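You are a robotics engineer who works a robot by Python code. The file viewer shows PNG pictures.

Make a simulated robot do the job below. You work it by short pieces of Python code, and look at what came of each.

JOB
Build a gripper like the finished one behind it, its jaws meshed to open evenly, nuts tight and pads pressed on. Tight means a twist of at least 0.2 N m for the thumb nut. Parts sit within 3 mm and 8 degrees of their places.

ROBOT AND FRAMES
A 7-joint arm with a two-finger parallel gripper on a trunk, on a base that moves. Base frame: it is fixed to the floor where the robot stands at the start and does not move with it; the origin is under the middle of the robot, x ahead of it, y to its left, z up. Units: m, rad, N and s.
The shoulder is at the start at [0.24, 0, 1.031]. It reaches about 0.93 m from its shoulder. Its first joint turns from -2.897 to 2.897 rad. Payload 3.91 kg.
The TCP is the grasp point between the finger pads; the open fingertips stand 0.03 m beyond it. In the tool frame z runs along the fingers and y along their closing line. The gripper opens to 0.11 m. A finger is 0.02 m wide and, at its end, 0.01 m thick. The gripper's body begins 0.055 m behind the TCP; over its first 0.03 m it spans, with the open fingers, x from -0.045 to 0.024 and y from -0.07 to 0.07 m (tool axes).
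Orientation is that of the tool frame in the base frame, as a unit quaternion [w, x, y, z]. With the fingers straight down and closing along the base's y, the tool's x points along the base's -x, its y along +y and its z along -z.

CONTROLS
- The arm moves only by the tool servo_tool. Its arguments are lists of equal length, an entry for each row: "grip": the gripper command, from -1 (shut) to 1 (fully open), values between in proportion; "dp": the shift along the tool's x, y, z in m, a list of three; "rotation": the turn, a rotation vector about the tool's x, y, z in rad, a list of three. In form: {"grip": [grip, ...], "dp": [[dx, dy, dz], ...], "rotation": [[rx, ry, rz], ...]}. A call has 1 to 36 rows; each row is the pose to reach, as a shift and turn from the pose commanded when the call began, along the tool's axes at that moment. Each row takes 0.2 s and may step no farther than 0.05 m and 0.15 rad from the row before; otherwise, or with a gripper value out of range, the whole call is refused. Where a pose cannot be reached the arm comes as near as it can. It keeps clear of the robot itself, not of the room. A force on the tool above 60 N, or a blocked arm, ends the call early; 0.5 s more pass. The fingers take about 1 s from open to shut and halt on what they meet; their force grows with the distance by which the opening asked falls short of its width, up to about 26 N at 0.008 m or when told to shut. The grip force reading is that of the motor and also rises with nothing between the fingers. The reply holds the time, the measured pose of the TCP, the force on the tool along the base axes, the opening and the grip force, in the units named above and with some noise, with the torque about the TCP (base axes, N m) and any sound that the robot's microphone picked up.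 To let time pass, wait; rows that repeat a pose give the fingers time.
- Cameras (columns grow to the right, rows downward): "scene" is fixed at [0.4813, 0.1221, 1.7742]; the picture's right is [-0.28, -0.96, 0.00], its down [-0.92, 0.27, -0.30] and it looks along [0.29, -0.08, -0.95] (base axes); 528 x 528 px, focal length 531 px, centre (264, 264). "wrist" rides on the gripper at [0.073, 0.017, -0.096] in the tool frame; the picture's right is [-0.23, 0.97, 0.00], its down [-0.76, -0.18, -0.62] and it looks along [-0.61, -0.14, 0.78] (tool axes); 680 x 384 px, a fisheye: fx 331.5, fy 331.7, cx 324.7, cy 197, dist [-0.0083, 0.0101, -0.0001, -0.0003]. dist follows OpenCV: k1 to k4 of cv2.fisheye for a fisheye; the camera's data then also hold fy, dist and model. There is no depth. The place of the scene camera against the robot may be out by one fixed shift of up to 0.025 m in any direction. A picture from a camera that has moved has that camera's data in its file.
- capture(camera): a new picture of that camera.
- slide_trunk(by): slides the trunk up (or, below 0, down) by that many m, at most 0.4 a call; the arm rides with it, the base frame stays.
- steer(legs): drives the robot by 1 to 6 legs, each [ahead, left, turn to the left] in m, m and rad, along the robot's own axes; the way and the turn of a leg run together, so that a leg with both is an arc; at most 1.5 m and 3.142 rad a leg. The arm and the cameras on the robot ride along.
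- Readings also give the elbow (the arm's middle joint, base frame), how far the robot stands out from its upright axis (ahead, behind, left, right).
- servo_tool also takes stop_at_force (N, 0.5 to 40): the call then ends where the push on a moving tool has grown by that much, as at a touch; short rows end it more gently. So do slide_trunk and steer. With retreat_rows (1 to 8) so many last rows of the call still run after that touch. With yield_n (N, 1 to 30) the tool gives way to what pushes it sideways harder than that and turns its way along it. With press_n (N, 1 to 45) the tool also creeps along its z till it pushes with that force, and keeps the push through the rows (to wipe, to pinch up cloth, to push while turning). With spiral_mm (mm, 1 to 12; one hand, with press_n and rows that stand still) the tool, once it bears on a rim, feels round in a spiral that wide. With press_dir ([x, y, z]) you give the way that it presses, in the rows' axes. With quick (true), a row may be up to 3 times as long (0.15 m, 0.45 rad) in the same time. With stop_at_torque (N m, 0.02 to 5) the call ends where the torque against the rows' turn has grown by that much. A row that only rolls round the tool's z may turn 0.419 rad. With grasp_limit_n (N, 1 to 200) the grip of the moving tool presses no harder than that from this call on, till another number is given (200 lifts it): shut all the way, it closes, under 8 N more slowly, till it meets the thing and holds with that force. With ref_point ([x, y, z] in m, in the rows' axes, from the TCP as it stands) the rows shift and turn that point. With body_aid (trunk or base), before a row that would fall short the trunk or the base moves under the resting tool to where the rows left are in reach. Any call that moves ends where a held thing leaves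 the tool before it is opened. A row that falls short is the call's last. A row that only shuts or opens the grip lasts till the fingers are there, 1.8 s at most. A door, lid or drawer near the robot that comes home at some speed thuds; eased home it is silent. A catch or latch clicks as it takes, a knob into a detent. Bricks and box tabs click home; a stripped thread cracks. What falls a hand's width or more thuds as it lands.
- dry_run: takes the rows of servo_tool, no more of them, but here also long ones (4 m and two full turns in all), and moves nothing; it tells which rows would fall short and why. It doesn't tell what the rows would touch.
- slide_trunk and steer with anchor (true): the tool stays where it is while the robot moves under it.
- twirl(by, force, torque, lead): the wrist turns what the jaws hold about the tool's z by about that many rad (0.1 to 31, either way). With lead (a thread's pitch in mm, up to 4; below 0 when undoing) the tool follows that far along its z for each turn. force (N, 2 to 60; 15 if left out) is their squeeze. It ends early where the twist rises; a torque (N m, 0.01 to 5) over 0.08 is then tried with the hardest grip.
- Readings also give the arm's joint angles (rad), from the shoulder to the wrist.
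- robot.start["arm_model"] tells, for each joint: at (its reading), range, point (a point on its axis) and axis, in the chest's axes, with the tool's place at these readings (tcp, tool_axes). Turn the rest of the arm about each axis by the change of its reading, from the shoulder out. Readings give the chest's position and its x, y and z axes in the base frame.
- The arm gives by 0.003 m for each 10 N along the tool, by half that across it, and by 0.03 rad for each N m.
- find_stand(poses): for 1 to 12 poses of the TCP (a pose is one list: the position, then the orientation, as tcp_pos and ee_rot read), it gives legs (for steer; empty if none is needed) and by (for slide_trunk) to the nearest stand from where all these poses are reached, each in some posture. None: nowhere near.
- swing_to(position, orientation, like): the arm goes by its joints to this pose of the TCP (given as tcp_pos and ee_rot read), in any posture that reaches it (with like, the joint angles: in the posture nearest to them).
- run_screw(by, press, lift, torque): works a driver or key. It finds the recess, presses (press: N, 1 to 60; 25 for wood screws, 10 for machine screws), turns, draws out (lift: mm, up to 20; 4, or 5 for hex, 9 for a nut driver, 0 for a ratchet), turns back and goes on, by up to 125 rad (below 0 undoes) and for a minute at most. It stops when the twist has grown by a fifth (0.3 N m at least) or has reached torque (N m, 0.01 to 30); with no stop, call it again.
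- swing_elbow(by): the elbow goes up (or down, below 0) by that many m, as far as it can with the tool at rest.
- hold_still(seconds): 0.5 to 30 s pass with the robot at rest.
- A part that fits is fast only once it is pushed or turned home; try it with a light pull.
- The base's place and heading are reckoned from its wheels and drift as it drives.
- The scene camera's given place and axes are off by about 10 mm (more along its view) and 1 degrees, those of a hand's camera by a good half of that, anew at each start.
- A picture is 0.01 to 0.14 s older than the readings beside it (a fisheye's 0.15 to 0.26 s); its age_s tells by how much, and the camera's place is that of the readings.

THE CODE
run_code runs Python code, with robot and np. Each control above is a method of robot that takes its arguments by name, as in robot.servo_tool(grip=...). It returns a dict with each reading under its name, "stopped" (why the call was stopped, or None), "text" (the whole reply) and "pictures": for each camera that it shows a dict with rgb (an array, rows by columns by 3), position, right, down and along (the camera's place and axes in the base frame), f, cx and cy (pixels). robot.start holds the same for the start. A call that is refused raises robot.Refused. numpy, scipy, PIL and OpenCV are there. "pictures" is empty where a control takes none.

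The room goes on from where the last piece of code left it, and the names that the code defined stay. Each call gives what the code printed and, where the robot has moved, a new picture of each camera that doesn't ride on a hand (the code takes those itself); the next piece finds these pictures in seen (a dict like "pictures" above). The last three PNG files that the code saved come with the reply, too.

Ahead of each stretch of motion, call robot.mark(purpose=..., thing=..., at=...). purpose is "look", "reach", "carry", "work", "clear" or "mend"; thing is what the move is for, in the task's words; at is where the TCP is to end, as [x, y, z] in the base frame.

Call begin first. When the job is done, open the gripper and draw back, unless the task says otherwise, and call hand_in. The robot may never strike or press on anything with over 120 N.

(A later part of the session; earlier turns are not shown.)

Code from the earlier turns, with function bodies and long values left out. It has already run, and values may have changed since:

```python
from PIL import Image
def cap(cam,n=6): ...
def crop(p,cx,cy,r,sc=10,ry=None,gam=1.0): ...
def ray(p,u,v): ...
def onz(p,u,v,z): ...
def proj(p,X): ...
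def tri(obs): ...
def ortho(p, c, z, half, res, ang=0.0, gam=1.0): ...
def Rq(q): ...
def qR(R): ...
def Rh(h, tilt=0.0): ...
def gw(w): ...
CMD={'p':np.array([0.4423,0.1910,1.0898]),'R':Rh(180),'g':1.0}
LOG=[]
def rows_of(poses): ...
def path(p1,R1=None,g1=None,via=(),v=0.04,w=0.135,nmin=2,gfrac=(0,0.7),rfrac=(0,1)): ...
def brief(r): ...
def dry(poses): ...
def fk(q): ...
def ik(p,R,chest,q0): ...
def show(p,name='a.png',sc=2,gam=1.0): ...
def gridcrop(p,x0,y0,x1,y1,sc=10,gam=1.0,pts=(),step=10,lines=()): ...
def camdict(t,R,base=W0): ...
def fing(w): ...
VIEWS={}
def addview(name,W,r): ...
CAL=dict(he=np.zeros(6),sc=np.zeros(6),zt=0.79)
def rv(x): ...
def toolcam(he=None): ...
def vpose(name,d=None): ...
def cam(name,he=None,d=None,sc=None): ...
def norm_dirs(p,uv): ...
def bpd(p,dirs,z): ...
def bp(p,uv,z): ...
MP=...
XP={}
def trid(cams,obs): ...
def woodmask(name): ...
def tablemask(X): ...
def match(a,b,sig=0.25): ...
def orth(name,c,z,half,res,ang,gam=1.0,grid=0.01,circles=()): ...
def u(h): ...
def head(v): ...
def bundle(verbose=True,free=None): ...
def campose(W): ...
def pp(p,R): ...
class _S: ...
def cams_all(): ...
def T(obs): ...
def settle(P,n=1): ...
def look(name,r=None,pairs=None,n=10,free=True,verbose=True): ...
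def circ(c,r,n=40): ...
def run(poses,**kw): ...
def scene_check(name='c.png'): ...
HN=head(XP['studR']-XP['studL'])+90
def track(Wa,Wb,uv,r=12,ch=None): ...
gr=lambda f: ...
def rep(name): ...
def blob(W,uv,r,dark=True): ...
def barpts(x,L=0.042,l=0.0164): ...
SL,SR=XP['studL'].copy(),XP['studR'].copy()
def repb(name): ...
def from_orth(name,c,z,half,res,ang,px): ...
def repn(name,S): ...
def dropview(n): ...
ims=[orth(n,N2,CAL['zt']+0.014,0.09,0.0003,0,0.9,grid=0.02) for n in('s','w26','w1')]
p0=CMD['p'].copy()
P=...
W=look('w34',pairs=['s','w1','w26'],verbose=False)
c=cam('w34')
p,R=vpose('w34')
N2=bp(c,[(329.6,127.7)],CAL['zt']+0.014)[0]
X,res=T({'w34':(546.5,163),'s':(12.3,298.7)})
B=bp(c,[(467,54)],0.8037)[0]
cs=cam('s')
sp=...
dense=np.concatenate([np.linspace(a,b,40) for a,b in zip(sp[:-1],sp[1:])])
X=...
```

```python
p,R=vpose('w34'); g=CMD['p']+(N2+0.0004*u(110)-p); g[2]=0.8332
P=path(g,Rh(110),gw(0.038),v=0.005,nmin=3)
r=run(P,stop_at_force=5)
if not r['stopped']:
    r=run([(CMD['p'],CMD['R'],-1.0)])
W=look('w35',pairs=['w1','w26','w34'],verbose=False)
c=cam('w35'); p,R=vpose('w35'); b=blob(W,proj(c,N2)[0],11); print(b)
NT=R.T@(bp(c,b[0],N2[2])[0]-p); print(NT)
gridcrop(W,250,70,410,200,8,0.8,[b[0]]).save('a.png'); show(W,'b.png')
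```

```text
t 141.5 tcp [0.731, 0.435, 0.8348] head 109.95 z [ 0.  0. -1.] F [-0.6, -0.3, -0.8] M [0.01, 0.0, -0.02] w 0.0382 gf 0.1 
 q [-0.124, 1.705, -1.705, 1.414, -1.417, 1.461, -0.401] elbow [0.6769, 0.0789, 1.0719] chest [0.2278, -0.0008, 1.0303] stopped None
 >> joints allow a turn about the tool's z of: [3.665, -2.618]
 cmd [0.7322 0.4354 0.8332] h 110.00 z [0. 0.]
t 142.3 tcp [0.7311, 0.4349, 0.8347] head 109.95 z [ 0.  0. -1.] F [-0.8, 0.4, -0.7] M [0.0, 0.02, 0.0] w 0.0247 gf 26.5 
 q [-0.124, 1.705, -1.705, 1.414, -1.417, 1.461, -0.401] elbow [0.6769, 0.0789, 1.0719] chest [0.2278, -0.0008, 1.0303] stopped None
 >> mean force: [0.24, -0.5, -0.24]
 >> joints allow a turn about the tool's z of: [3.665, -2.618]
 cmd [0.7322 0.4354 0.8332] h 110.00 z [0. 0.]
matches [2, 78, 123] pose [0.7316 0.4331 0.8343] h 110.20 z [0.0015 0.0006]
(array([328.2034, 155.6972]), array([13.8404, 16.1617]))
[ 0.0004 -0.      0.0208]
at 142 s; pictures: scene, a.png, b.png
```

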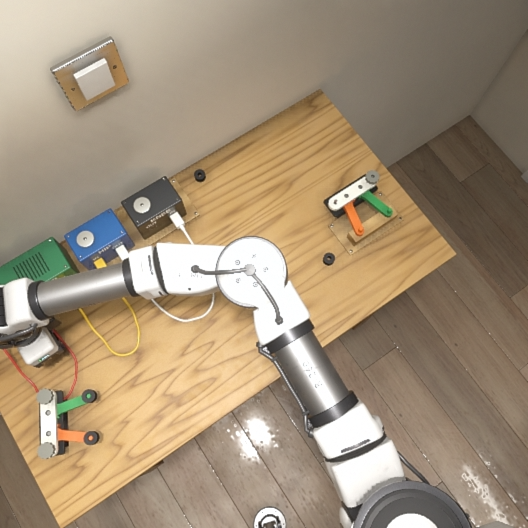

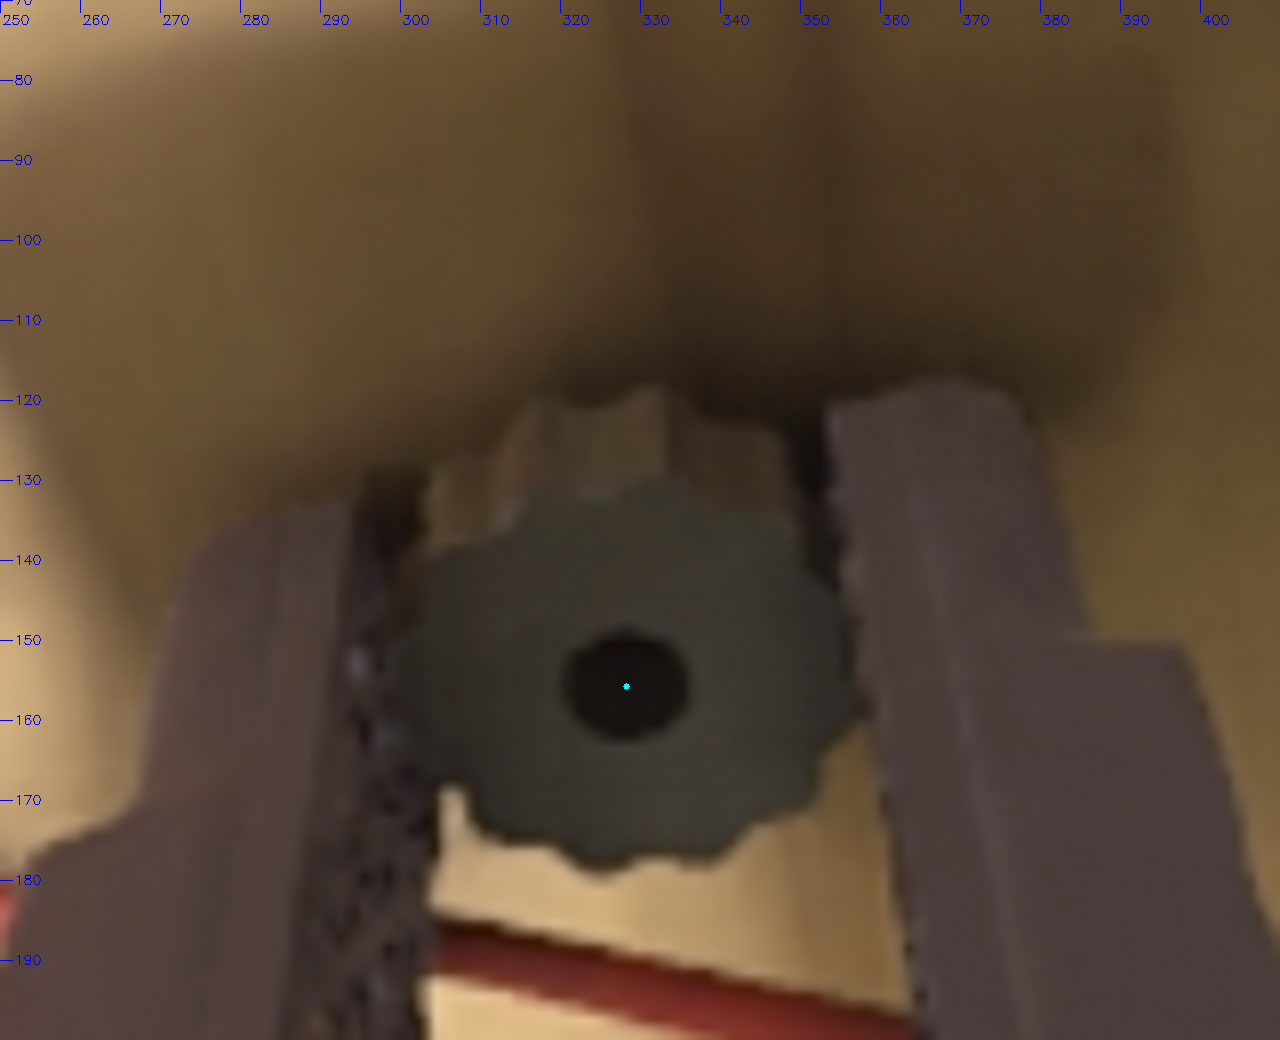

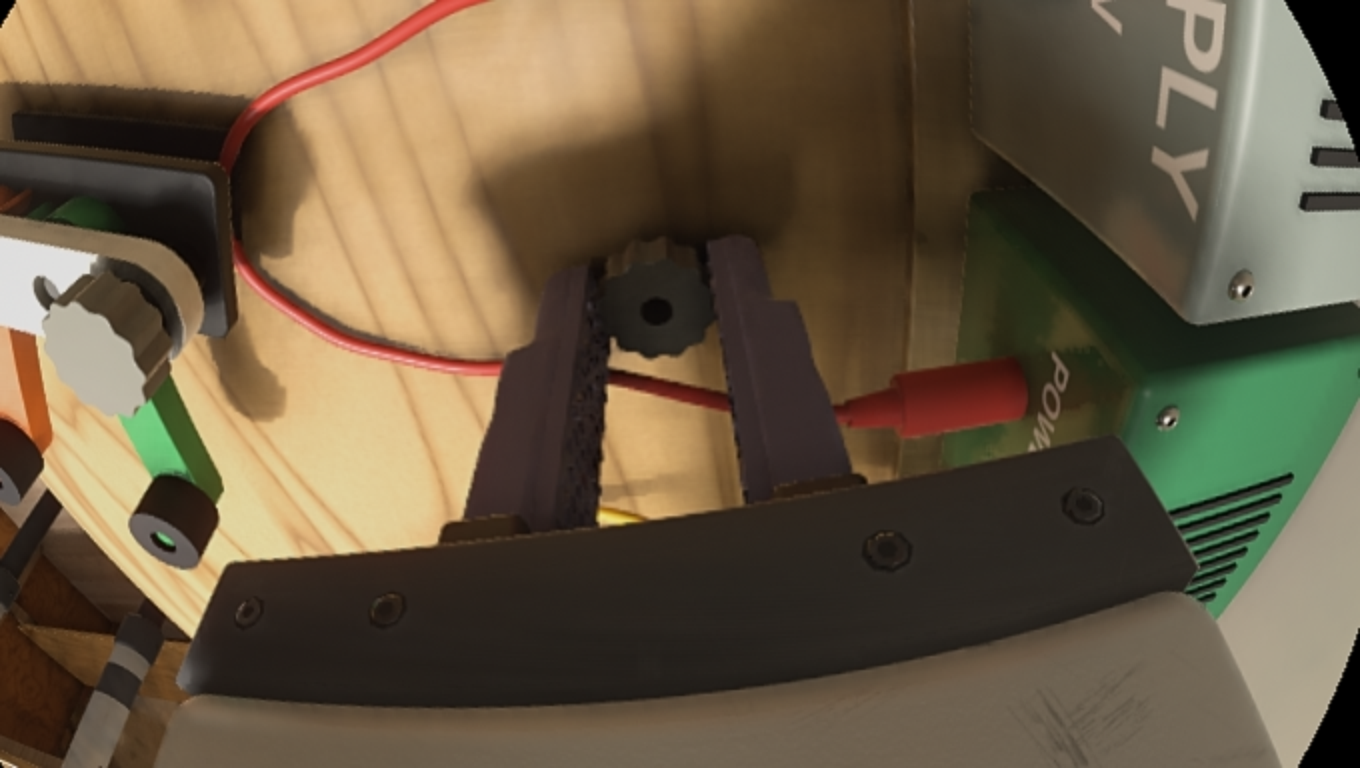

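```python
NB=np.array([0.0002,0.0,0.0348]); NUV=b[0]
SLc=SL+[0.0003,0.0,0]
Rn=Rh(140); e=SLc+[0,0,0.006]-Rn@NB
robot.mark(purpose='carry',thing='second thumb nut',at=[SL[0],SL[1],0.887])
p0=CMD['p'].copy(); sx=0.004*u(110)
P=[(p0+sx*0.6+[0,0,0.002],CMD['R'],-1.0)]
sv=dict(CMD); CMD['p']=P[0][0]
P+=settle(path(e,Rn,via=[p0+sx+[0,0,0.012],p0+sx+[0,0,0.045],p0+[0.003,-0.04,0.085],e+[-0.005,0.03,0.018]],v=0.048,rfrac=(0.25,0.92)),2)
CMD.update(sv)
dry(P); r=run(P)
W=look('w36',pairs=['s','w2','w28','w7'],verbose=False); repn('w36',SLc)
```

```text
22 rows; every row is in reach
t 146.8 tcp [0.8344, -0.1198, 0.9018] head 140.01 z [-0.0012  0.0026 -1.    ] F [-0.1, -0.1, -0.1] M [-0.02, -0.03, 0.01] w 0.0247 gf 26.3 
 q [1.094, 1.703, -1.494, 1.707, -1.426, 1.628, -1.822] elbow [0.5231, -0.2983, 1.0823] chest [0.2278, -0.0008, 1.0303] stopped None
 >> mean force: [-0.04, -0.6, -0.05]
 >> joints allow a turn about the tool's z of: [4.887, -1.047]
 cmd [ 0.8325 -0.1191  0.8995] h 140.00 z [0. 0.]
matches [49, 229, 117, 52] pose [ 0.8343 -0.119   0.9009] h 140.10 z [-0.0018  0.0015]
nut-stud [0.0018 0.0002 0.0073] nut px shift [0.6017 4.5621]
at 147 s; pictures: scene, a.png
```

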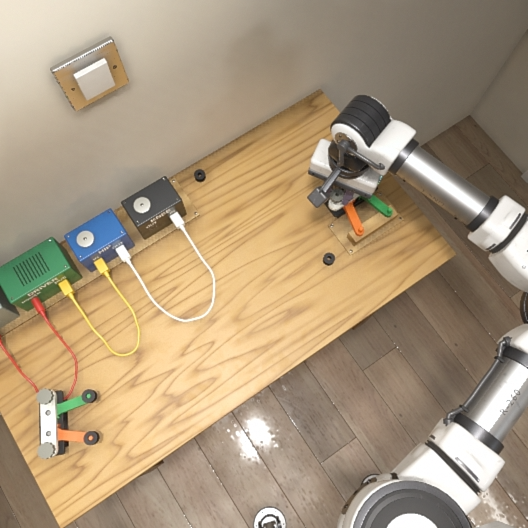

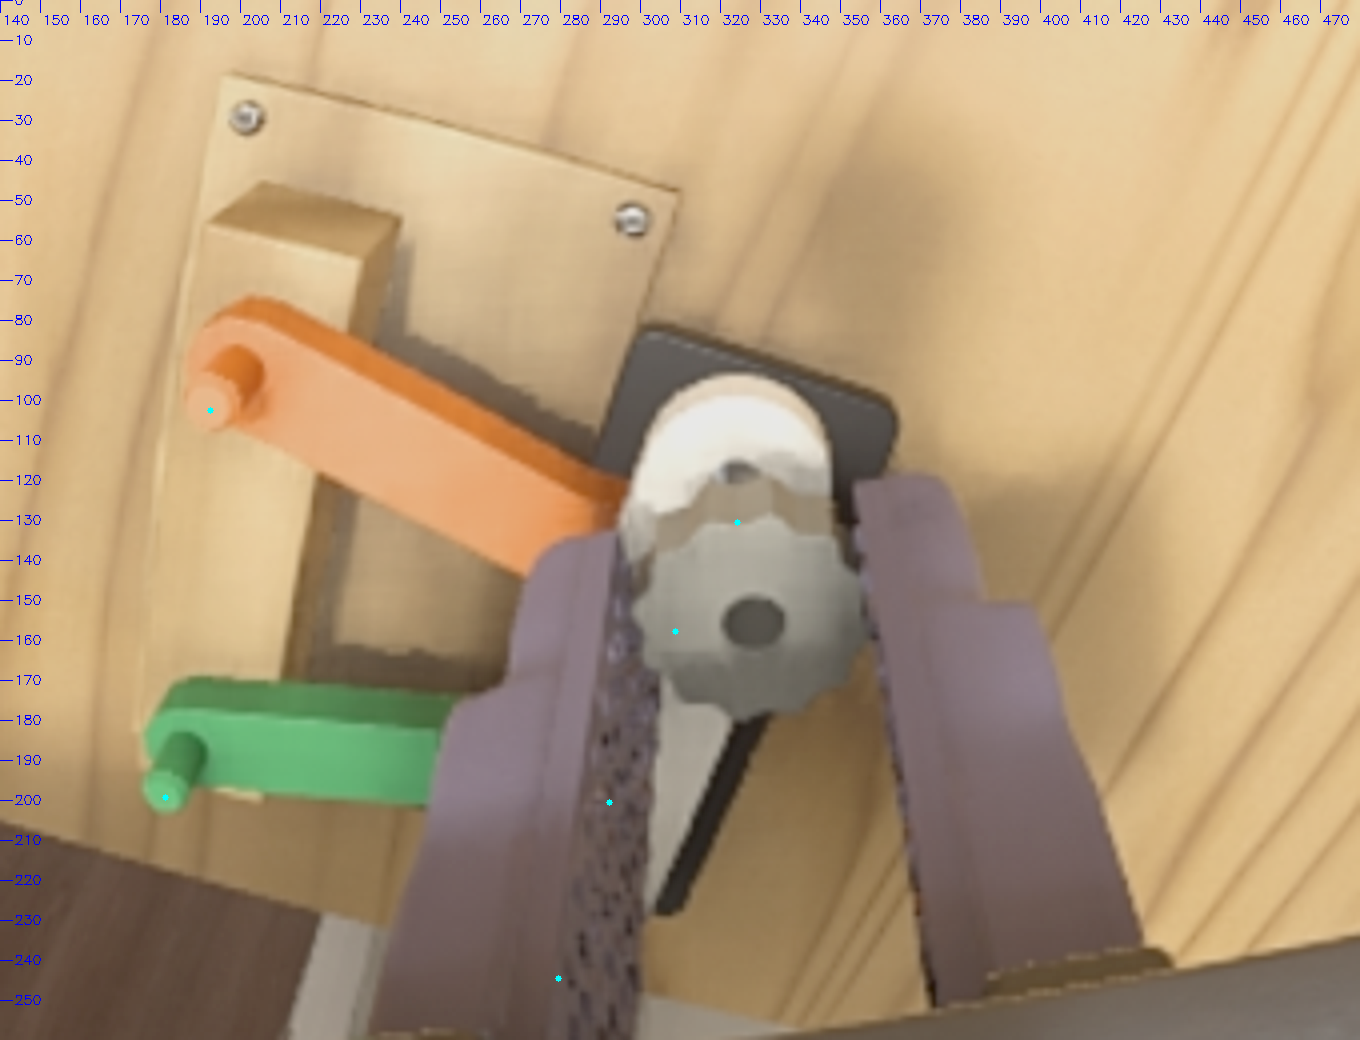

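```python
MP['otip']['w36']=(192.6,102.8); MP['gtip']['w36']=(180.8,199.6); MP['otip']['w33']=(189.3,235.5); MP['gtip']['w33']=(299.7,245.6)
d=np.array([-0.0015,-0.0001,0]); p0=CMD['p'].copy()
P=[(p0+d*a-[0,0,dz],CMD['R'],-1.0) for a,dz in [(0.6,0.001),(1,0.003),(1,0.0048),(1,0.006),(1,0.007),(1,0.008),(1,0.009),(1,0.010),(1,0.0112),(1,0.0124),(1,0.0134),(1,0.0142),(1,0.0147)]]
r=run(P,stop_at_force=6)
W=look('w37',pairs=['s','w2','w36'],verbose=False); repn('w37',SLc)
```

```text
t 149.6 tcp [0.8326, -0.1193, 0.888] head 140.01 z [-0.0038  0.0014 -1.    ] F [0.3, -1.0, 0.0] M [-0.03, -0.02, 0.04] w 0.0247 gf 25.8 
 q [1.1, 1.686, -1.513, 1.721, -1.445, 1.611, -1.817] elbow [0.5227, -0.3043, 1.073] chest [0.2278, -0.0009, 1.0303] stopped None
 >> joints allow a turn about the tool's z of: [4.887, -1.047]
 cmd [ 0.831  -0.1192  0.8848] h 140.00 z [0. 0.]
matches [46, 217, 379] pose [ 0.8325 -0.1191  0.8877] h 140.09 z [-0.0018  0.0008]
nut-stud [-0.0001  0.     -0.0058] nut px shift [0.6271 4.6459]
at 150 s; pictures: scene, a.png
```

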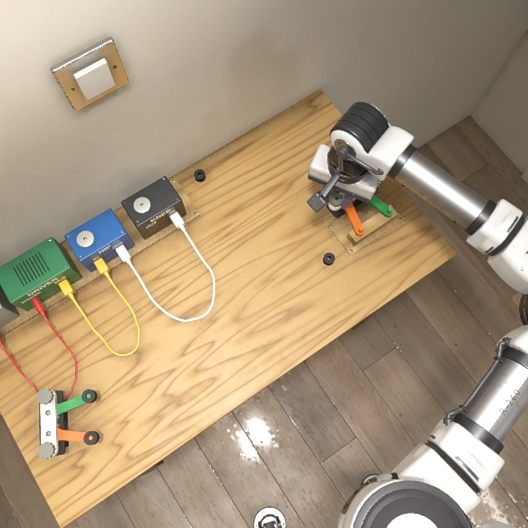

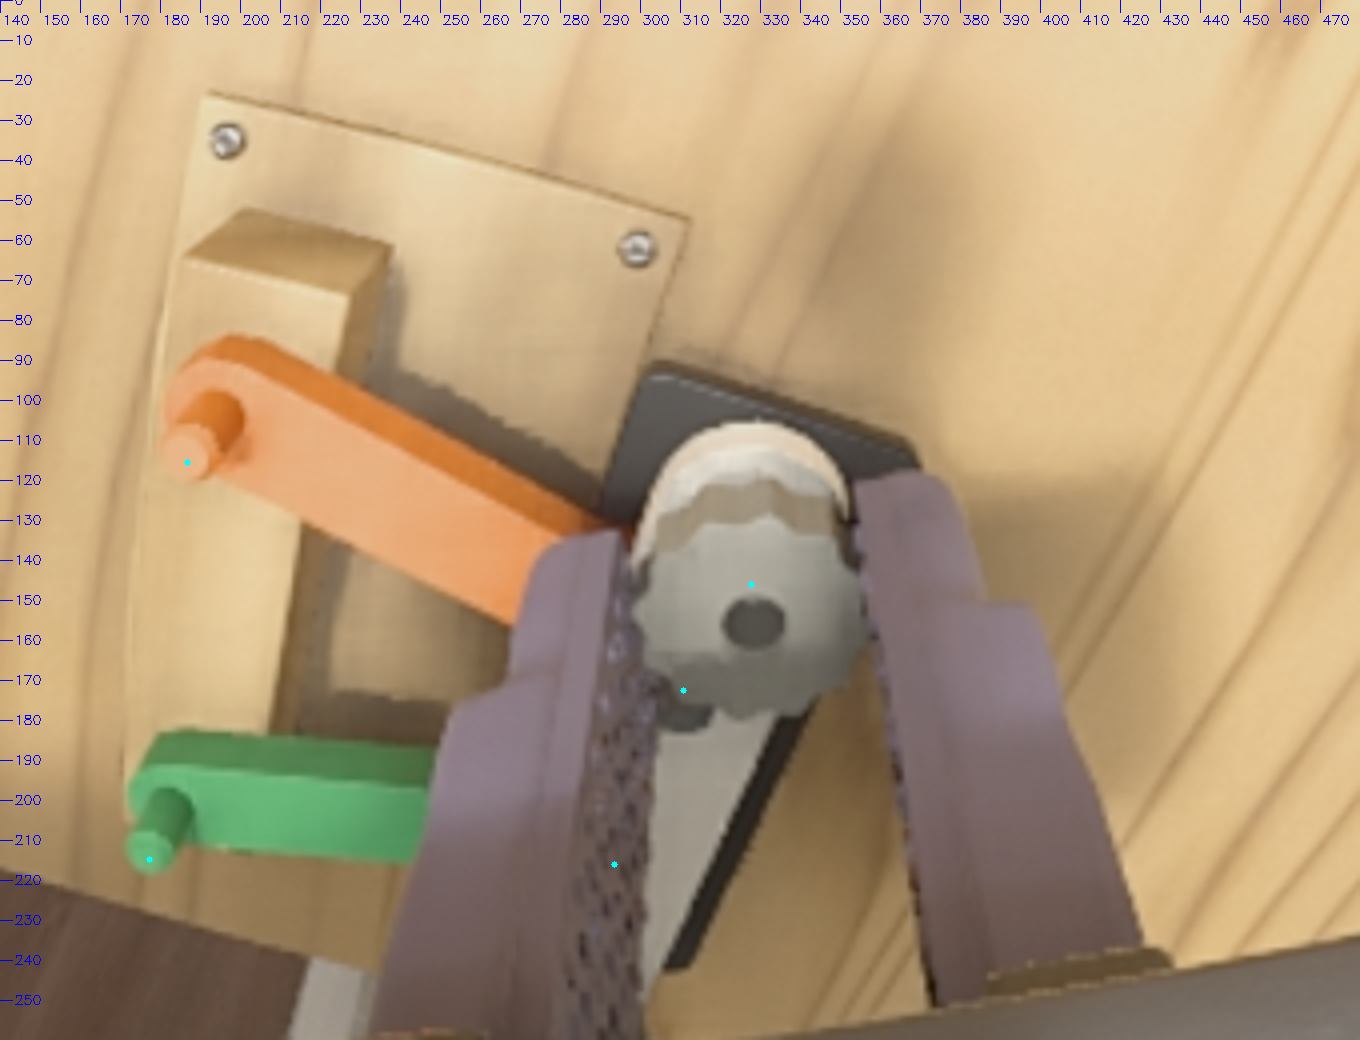

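```python
robot.mark(purpose='work',thing='second thumb nut',at=[SL[0],SL[1],0.883])
ang=np.r_[0.05,0.2,np.arange(1,12)*0.36+0.2,4.4,4.5]
P=[(CMD['p'].copy(),CMD['R']@rv([0,0,a]),-1.0) for a in ang]
r=run(P,press_n=4,stop_at_torque=0.2)
if not r['stopped'] and 0.8855<r['tcp_pos'][2]<0.8876:
    r=robot.twirl(by=28,force=15,torque=0.3,lead=1.0); LOG.append(r); brief(r)
    CMD['p']=np.array(r['tcp_pos']); CMD['R']=Rq(r['ee_rot']); CMD['g']=gw(r['gripper_width'])
W=cap('wrist'); show(W,'a.png')
```

```text
t 153.0 tcp [0.8328, -0.1195, 0.8873] head -117.74 z [ 0.0007  0.0027 -1.    ] F [0.9, 0.5, 3.3] M [0.01, 0.04, 0.04] w 0.0241 gf 26.0 
 q [1.077, 1.988, -1.784, 1.726, -1.175, 1.309, 2.604] elbow [0.5144, -0.2755, 1.1685] chest [0.2277, -0.0008, 1.0303] stopped None
 >> joints allow a turn about the tool's z of: [0.349, -5.585]
 cmd [ 0.8328 -0.1195  0.8873] h -117.74 z [0.0007 0.0027]
t 225.1 tcp [0.8322, -0.1183, 0.8815] head 144.94 z [ 0.0032 -0.0031 -1.    ] F [0.4, 0.8, -0.3] M [0.01, -0.03, 0.01] w 0.0385 gf 0.0 
 q [1.103, 1.731, -1.564, 1.73, -1.415, 1.55, -1.904] elbow [0.5197, -0.3019, 1.0849] chest [0.2278, -0.0008, 1.0303] stopped the twist at the wrist rose to the torque asked for
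 >> mean force: [-0.02, 0.0, 0.01]
 >> fingers rolled: 22.619
 >> strokes: 11
 >> stopped: the twist at the wrist rose to the torque asked for
at 225 s; pictures: scene, a.png
```

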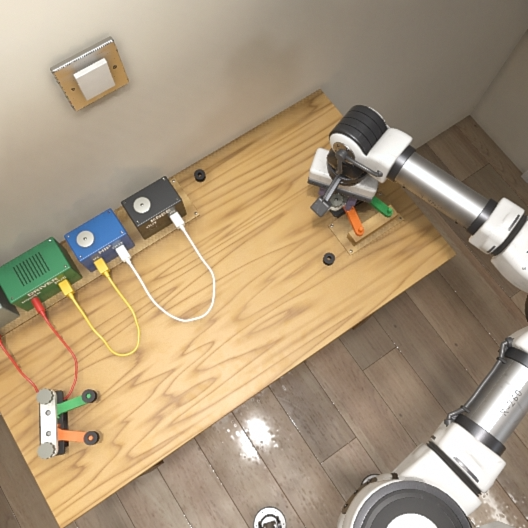

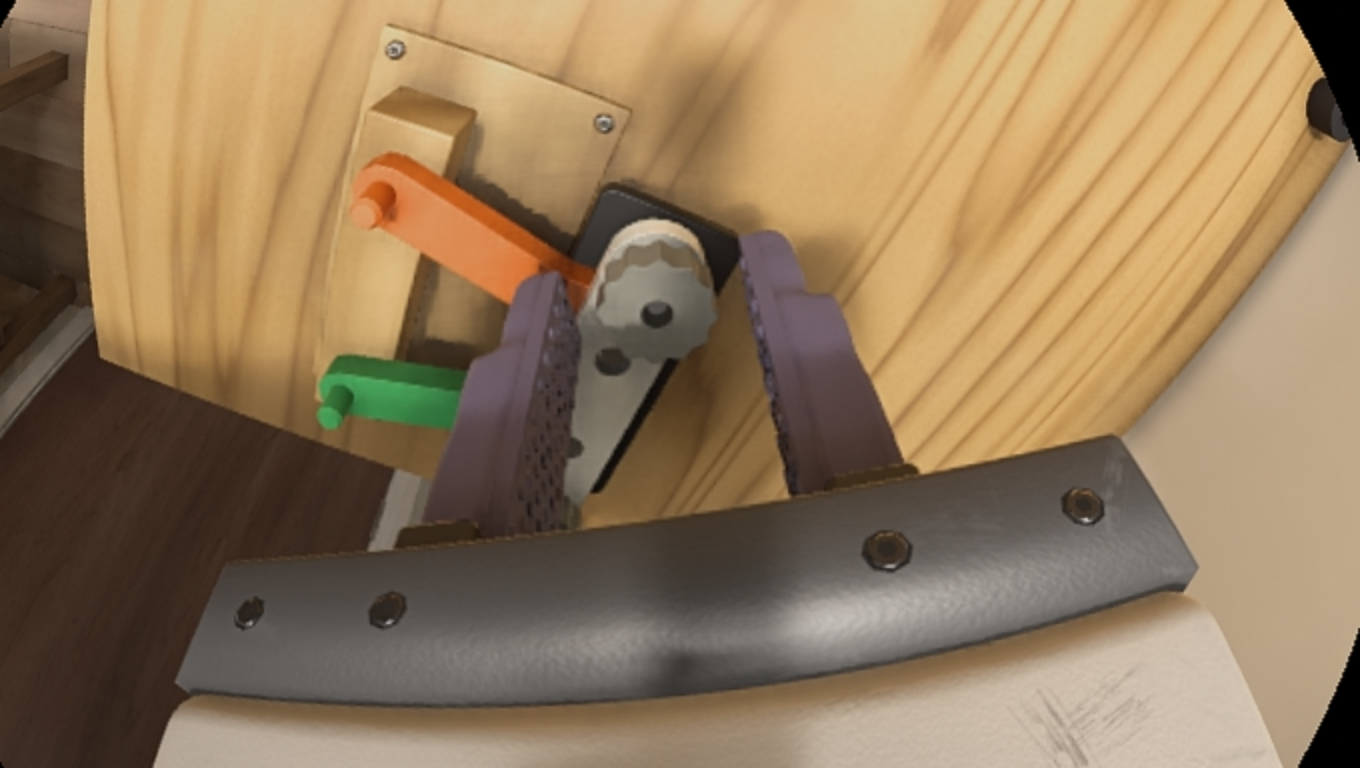

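```python
W=look('w38',pairs=['s','w2','w36'],verbose=False)
c=cam('w38'); print(proj(c,[[SLc[0],SLc[1],z] for z in(0.8613,0.8623,0.8633)]))
print(pp(*campose(W)))
gridcrop(W,150,60,400,260,5,0.7,proj(c,[XP['gtip'],XP['otip'],[SLc[0],SLc[1],0.8623]])).save('b.png')
cs=cam('s'); P2=bp(cs,[(140+716/12,130+534/12)],CAL['zt']+0.014)[0]; print('pad2',P2,proj(c,P2))
nn=u(HN); E=bp(cs,[(140+355/12,130+578/12),(140+1190/12,130+75/12),(321,89)],CAL['zt']); print('wall',E@nn,'pad',P2@nn)
E2=bp(c,[(580,197),(620,150),(660,95)],CAL['zt']); print(E2@nn)
Bb=bp(cs,[(140+558/12,130+1010/12)],0.8037)[0]; print('box corner',Bb,(Bb-P2)@nn,(Bb-P2)@u(HN+90),proj(cs,[[Bb[0],Bb[1],z] for z in(0.85,0.86,0.87,0.88)]),(140+497/12,130+845/12))
print('pad1',XP['pad1'],T(MP['gtip']),T(MP['otip']))
q=np.array(LOG[-1]['joint angles']); ch=np.array(LOG[-1]['chest position'])
for n,p,R in [('pad1',(0.743,-0.083,0.833),Rh(175)),('g',(0.792,-0.211,0.875),Rh(200)),('pad2',(0.966,0.10,0.833),Rh(198,-20)),('pad2',(0.966,0.10,0.833),Rh(198,-15)),('o',(0.765,-0.148,0.875),Rh(184,-15))]:
    q,e=ik(np.array(p),R,ch,q); print(n,q.round(2),e,fk(q)[2][3]+ch)
```

```text
matches [44, 198, 329] pose [ 0.8326 -0.1193  0.8817] h 144.82 z [ 0.0048 -0.0045]
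[[328.4334 155.7381]
 [328.4632 157.0036]
 [328.4934 158.2844]]
[ 0.833  -0.1188  0.8805] h 145.06 z [ 0.0041 -0.0006]
pad2 [0.9737 0.1068 0.8135] [[673.1331  57.523 ]]
wall [0.9916 0.9938 0.9925] pad 0.9587001958318067
[0.9918 0.9924 0.9925]
box corner [0.9039 0.151  0.8037] -0.05255445625406241 0.06370683911811302 [[183.2749 204.4274]
 [182.5311 202.1972]
 [181.7724 199.9224]
 [180.9983 197.6016]] (181.41666666666666, 200.41666666666669)
pad1 [ 0.7428 -0.083   0.8131] (array([ 0.7916, -0.2113,  0.8517]), array([0.3 , 0.34, 0.25, 0.43, 0.29])) (array([ 0.771 , -0.1482,  0.8514]), array([0.06, 0.7 , 0.69, 0.03, 0.18]))
pad1 [ 1.24  1.67 -1.61  2.09 -1.5   1.49 -2.21] 2.1375442522614108e-06 [ 0.4783 -0.3278  1.066 ]
g [ 1.3   1.55 -1.42  1.78 -1.57  1.72 -3.  ] 0.005663933448903532 [ 0.4578 -0.3384  1.0268]
pad2 [ 0.6   1.45 -1.46  1.49 -1.88  1.38 -2.57] 3.717740433374059e-06 [ 0.6429 -0.1745  0.9926]
pad2 [ 0.56  1.47 -1.45  1.41 -1.82  1.45 -2.61] 9.48962237342237e-07 [ 0.6508 -0.1606  0.9985]
o [ 1.41  1.43 -1.37  2.11 -1.74  1.6  -2.54] 4.982506961060875e-06 [ 0.4204 -0.348   0.9883]
at 225 s; pictures: b.png
```

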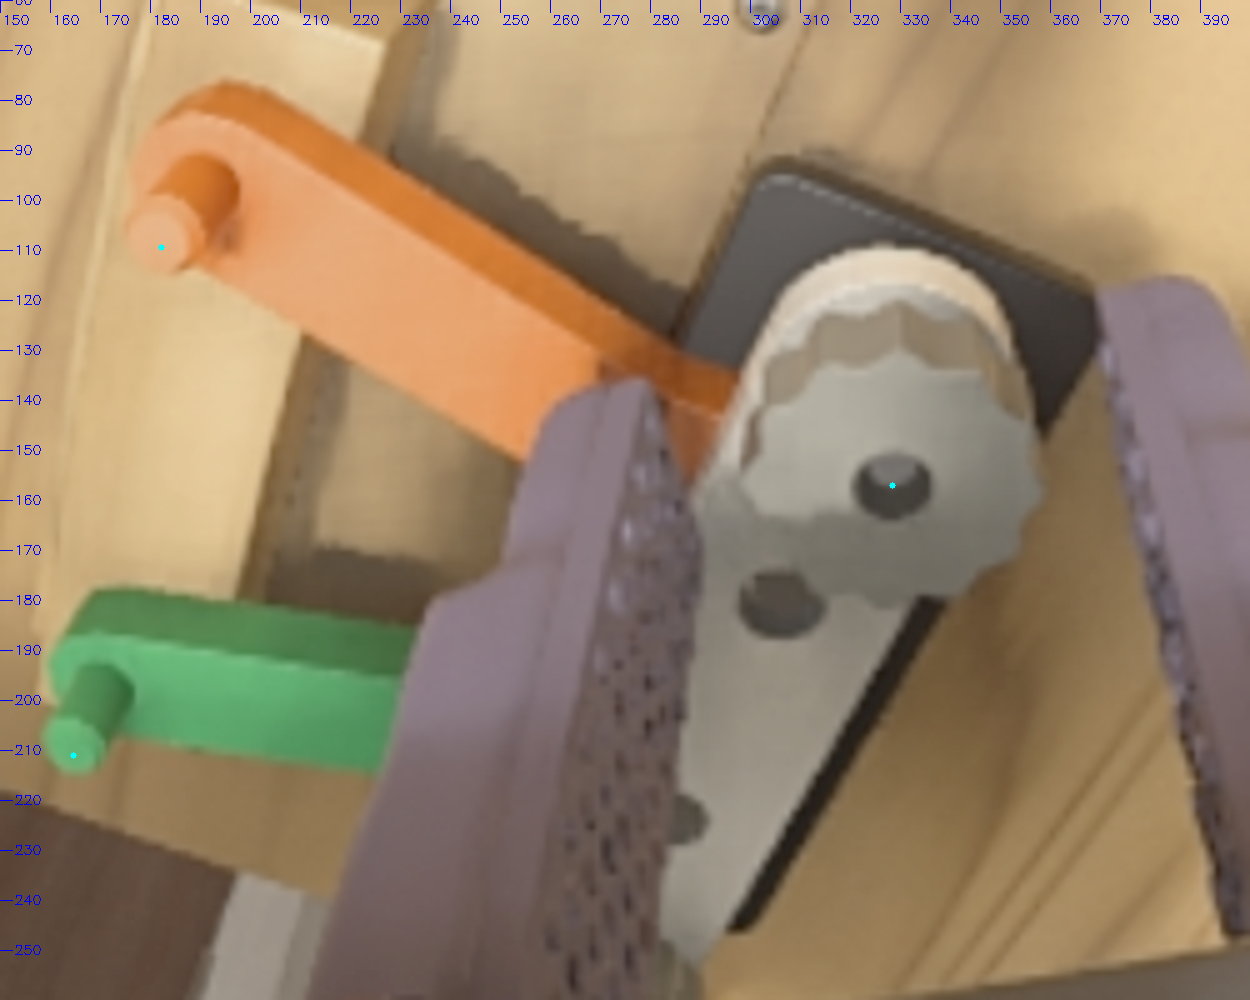

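```python
CMD['p']=np.array([0.8325,-0.1187,0.8812]); CMD['R']=rv([-0.002,-0.003,0])@Rh(145); print(pp(CMD['p'],CMD['R']))
P1=XP['pad1'].copy()
robot.mark(purpose='reach',thing='pad',at=[P1[0],P1[1],0.8325])
p0=CMD['p'].copy()
P=settle(path([P1[0],P1[1],0.850],Rh(165),gw(0.038),via=[p0+[-0.002,0.001,0.02],p0+[-0.035,0.016,0.028],(P1[0]+0.008,P1[1]-0.002,0.878)],v=0.028,rfrac=(0.2,0.9)),2)
r=run(P)
W=look('w39',pairs=['s','w2','w4','w36'],verbose=False)
c=cam('w39'); p,R=vpose('w39'); print(R.T@(P1-p))
gridcrop(W,250,70,410,200,8,0.6,proj(c,[P1])).save('a.png')
```

```text
[ 0.8325 -0.1187  0.8812] h 145.00 z [ 0.003 -0.002]
t 227.2 tcp [0.7438, -0.0814, 0.8516] head 164.83 z [ 0.002  -0.0003 -1.    ] F [0.6, -0.2, -0.7] M [0.0, 0.03, -0.03] w 0.0385 gf 0.1 
 q [1.241, 1.693, -1.571, 2.084, -1.466, 1.51, -2.037] elbow [0.4771, -0.3268, 1.0763] chest [0.2278, -0.0008, 1.0303] stopped None
 >> mean force: [0.01, -0.19, -0.41]
 >> joints allow a turn about the tool's z of: [5.061, -0.873]
 cmd [ 0.7428 -0.083   0.85  ] h 165.00 z [ 0. -0.]
matches [21, 88, 102, 60] pose [ 0.7436 -0.0825  0.8509] h 164.83 z [ 0.0024 -0.0024]
[ 0.0007 -0.0006  0.0378]
at 227 s; pictures: scene, a.png
```

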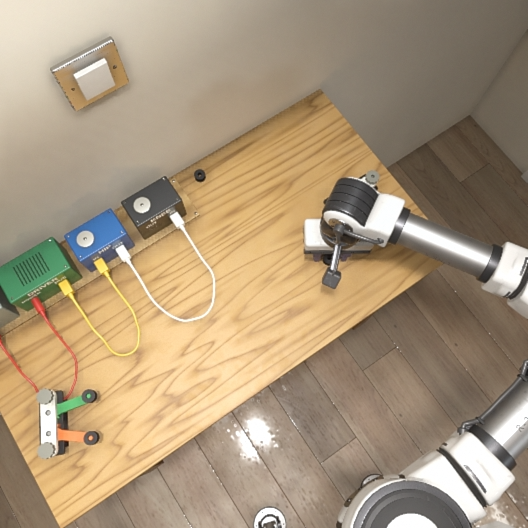

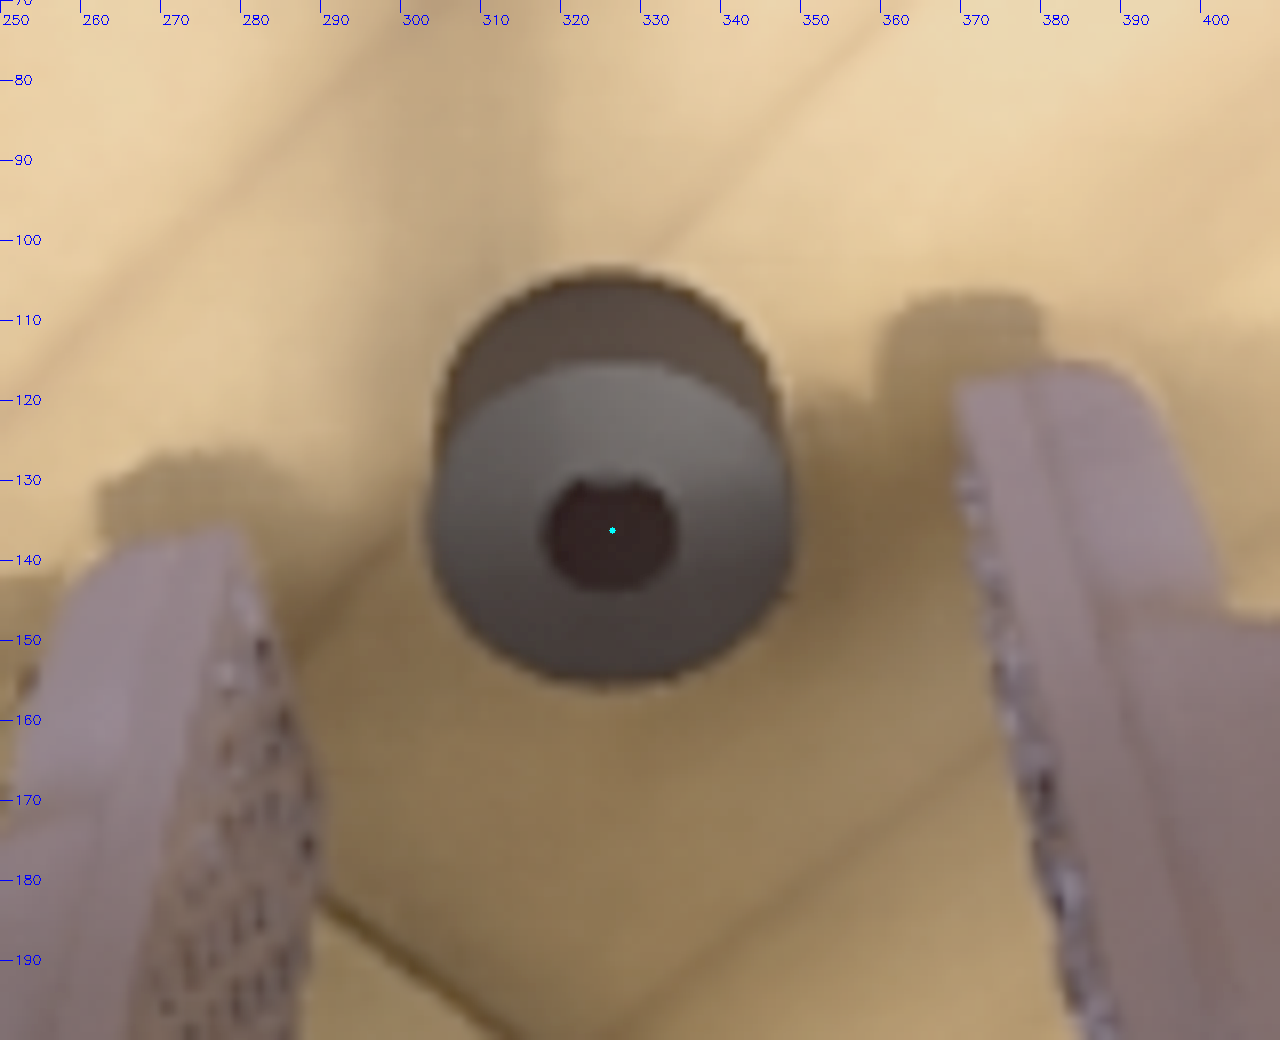

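```python
g=CMD['p']+[-0.0006,-0.0004,0]; g[2]=0.8312
P=path(g,g1=gw(0.034),v=0.009,nmin=3); P+=[(g,CMD['R'],-1.0)]
r=run(P)
W=look('w40',pairs=['s','w2','w39'],verbose=False)
c=cam('w40'); p,R=vpose('w40'); b=blob(W,proj(c,P1)[0],13); print(b)
PTt=R.T@(bp(c,b[0],CAL['zt']+0.014)[0]-p); PB=PTt+R.T@[0,0,-0.014]; print(PTt,PB)
gridcrop(W,250,70,410,200,8,0.6,[b[0]]).save('b.png')
if 0.017<r['gripper_width']<0.024:
    GT=T(MP['gtip'])[0]; OT=T(MP['otip'])[0]
    off=p-CMD['p']; print('off',off)
    Rp=Rh(170); e=GT+[0,0,0.005]-Rp@PB-off
    robot.mark(purpose='carry',thing='pad',at=[GT[0],GT[1],0.873])
    p0=CMD['p'].copy()
    r=run(settle(path(e,Rp,via=[p0+[0.002,-0.005,0.035],p0+[0.015,-0.04,0.07],e+[-0.006,0.016,0.012]],v=0.03,rfrac=(0.2,0.9)),2))
    W=look('w41',pairs=['s','w22','w28','w36'],verbose=False)
    NB=PB; NUV=b[0]; repn('w41',GT)
```

```text
t 228.9 tcp [0.7422, -0.0837, 0.8313] head 164.83 z [ 0.002  -0.0003 -1.    ] F [-0.7, -0.1, -1.0] M [-0.03, 0.01, -0.01] w 0.0206 gf 25.6 
 q [1.243, 1.67, -1.613, 2.091, -1.504, 1.485, -2.033] elbow [0.4756, -0.3267, 1.0651] chest [0.2278, -0.0008, 1.0303] stopped None
 >> joints allow a turn about the tool's z of: [5.061, -0.873]
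 cmd [ 0.7422 -0.0834  0.8312] h 165.00 z [ 0. -0.]
matches [16, 66, 522] pose [ 0.7422 -0.0836  0.8311] h 164.81 z [ 0.0018 -0.0024]
(array([330.9433, 164.6368]), array([21.9324, 31.658 ]))
[-0.0023  0.0005  0.0176] [-0.0022  0.0006  0.0316]
off [-0.     -0.0002 -0.0001]
t 231.2 tcp [0.789, -0.2121, 0.8903] head 169.79 z [-0.0018  0.0022 -1.    ] F [-0.1, 0.2, 0.3] M [0.01, -0.02, -0.02] w 0.0207 gf 25.4 
 q [1.319, 1.707, -1.518, 1.763, -1.424, 1.595, -2.517] elbow [0.4507, -0.3351, 1.0823] chest [0.2277, -0.0008, 1.0303] stopped None
 >> mean force: [0.09, -0.07, -0.06]
 >> joints allow a turn about the tool's z of: [5.061, -0.349]
 cmd [ 0.7893 -0.2113  0.8884] h 170.00 z [ 0. -0.]
matches [44, 111, 22, 159] pose [ 0.7895 -0.2118  0.8894] h 169.77 z [-0.001   0.0018]
nut-stud [ 0.0002 -0.0003  0.0061] nut px shift [-0.0923  2.2225]
at 231 s; pictures: scene, b.png, a.png
```

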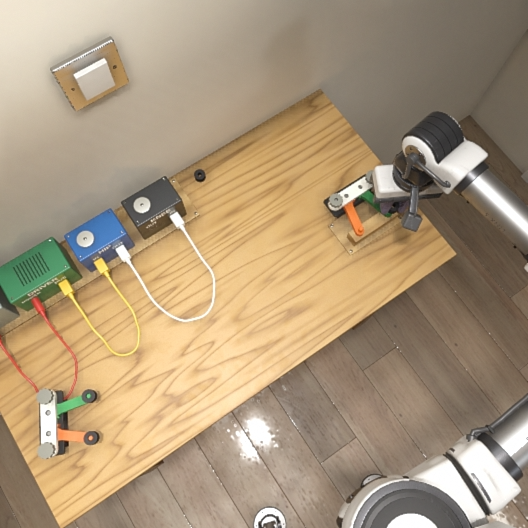

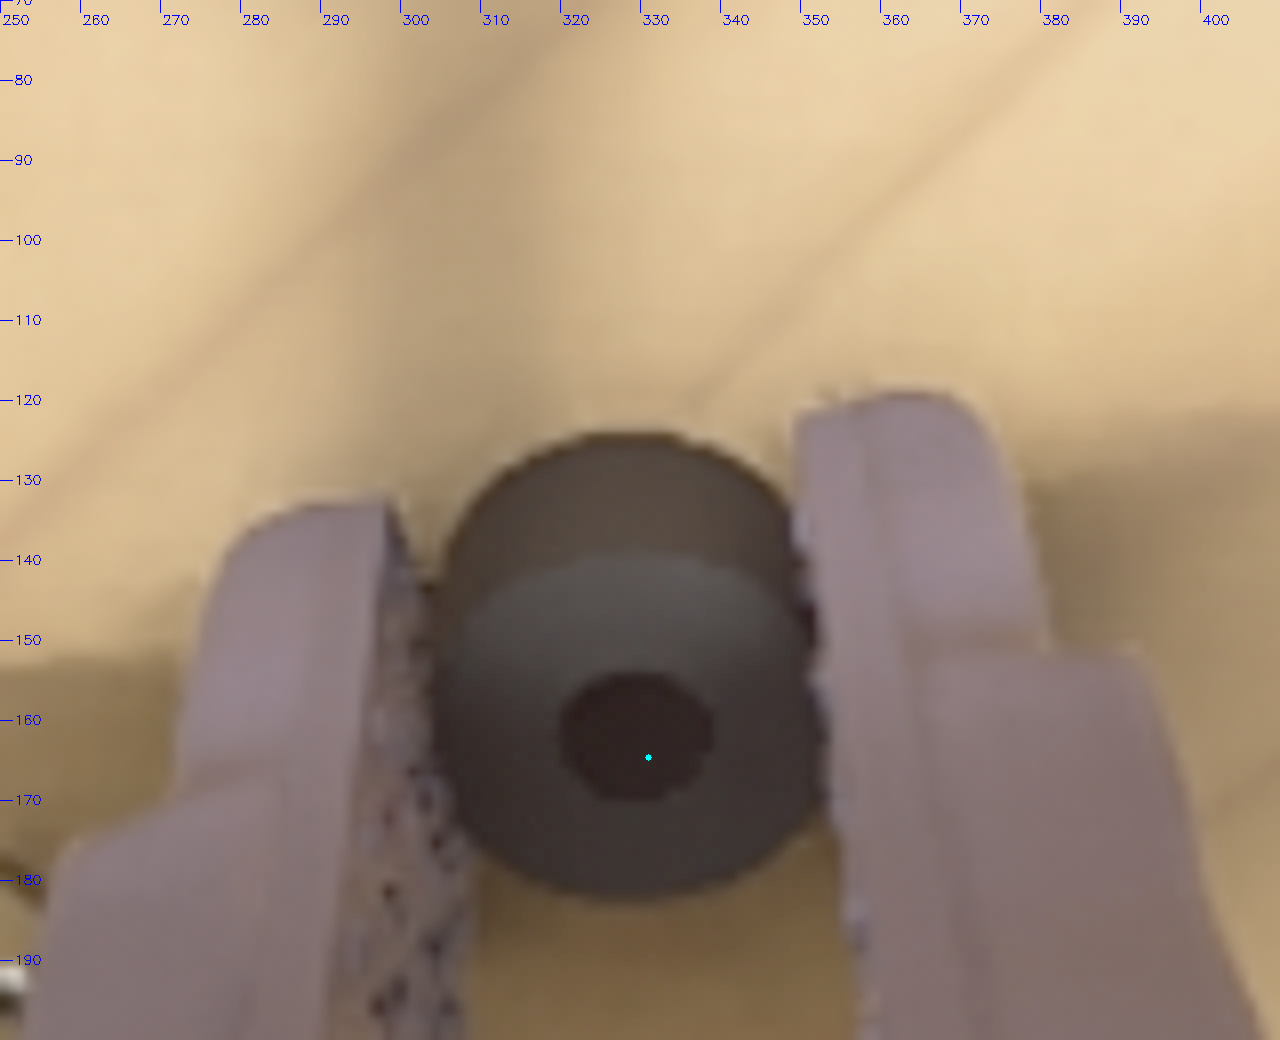

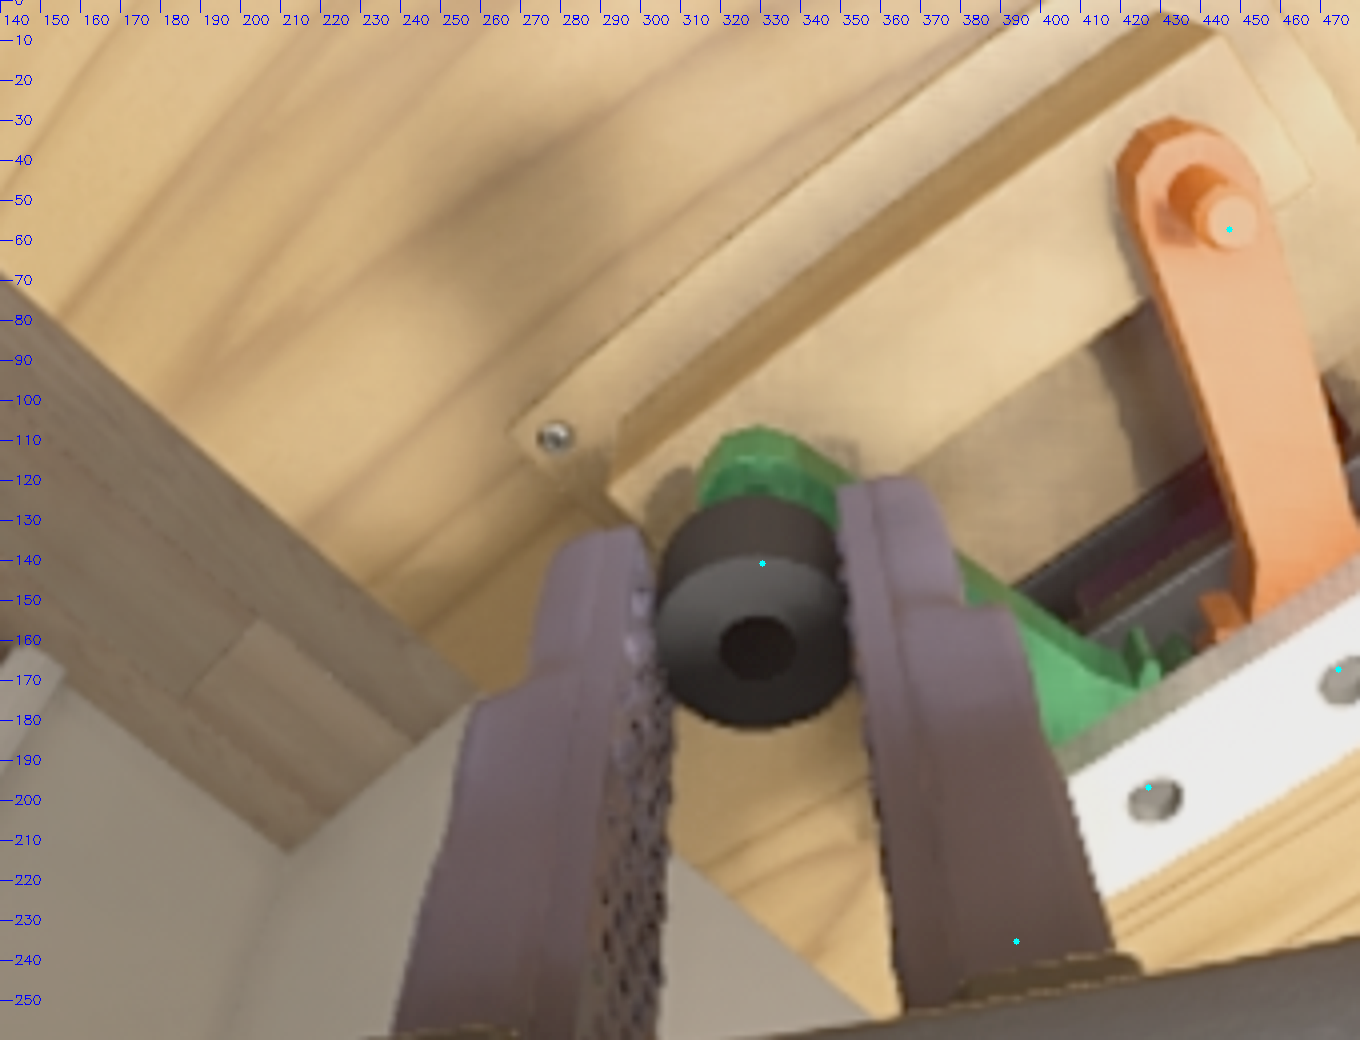

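```python
c=cam('w40'); p,R=vpose('w40'); NUV=np.array([329.5,162.0])
PTt=R.T@(bp(c,NUV,CAL['zt']+0.014)[0]-p); PB=PTt+R.T@[0,0,-0.014]; NB=PB; print(PTt,PB)
p,R=vpose('w41'); print('pad-peg',p+R@PB-GT)
print('orange top',bp(cam('w41'),[(448.2,55.3)],0.8514),bp(cam('w38'),[(182.3,108.5)],0.8514),OT)
print('green top',bp(cam('w38'),[(164.5,210.5)],0.8515),GT)
ims=[orth(n,GT,0.8395,0.016,0.00008,32.3,0.8,grid=0.02,circles=[(0,0,0.0037),(0,0,0.008)]) for n in('w25','w28','w38','w41')]
ims2=[orth(n,OT,0.8395,0.016,0.00008,4.1,0.8,grid=0.02,circles=[(0,0,0.0037),(0,0,0.008)]) for n in('w25','w33','w38','w41')]
Image.fromarray(np.vstack([np.hstack(ims),np.hstack(ims2)])).save('a.png')
```

```text
[-0.0008  0.0002  0.0176] [-0.0008  0.0002  0.0316]
pad-peg [-0.0013 -0.0003  0.0061]
orange top [[ 0.7702 -0.1476  0.8514]] [[ 0.7708 -0.1478  0.8514]] [ 0.771  -0.1482  0.8514]
green top [[ 0.7914 -0.2112  0.8515]] [ 0.7916 -0.2113  0.8517]
at 231 s; pictures: a.png
```

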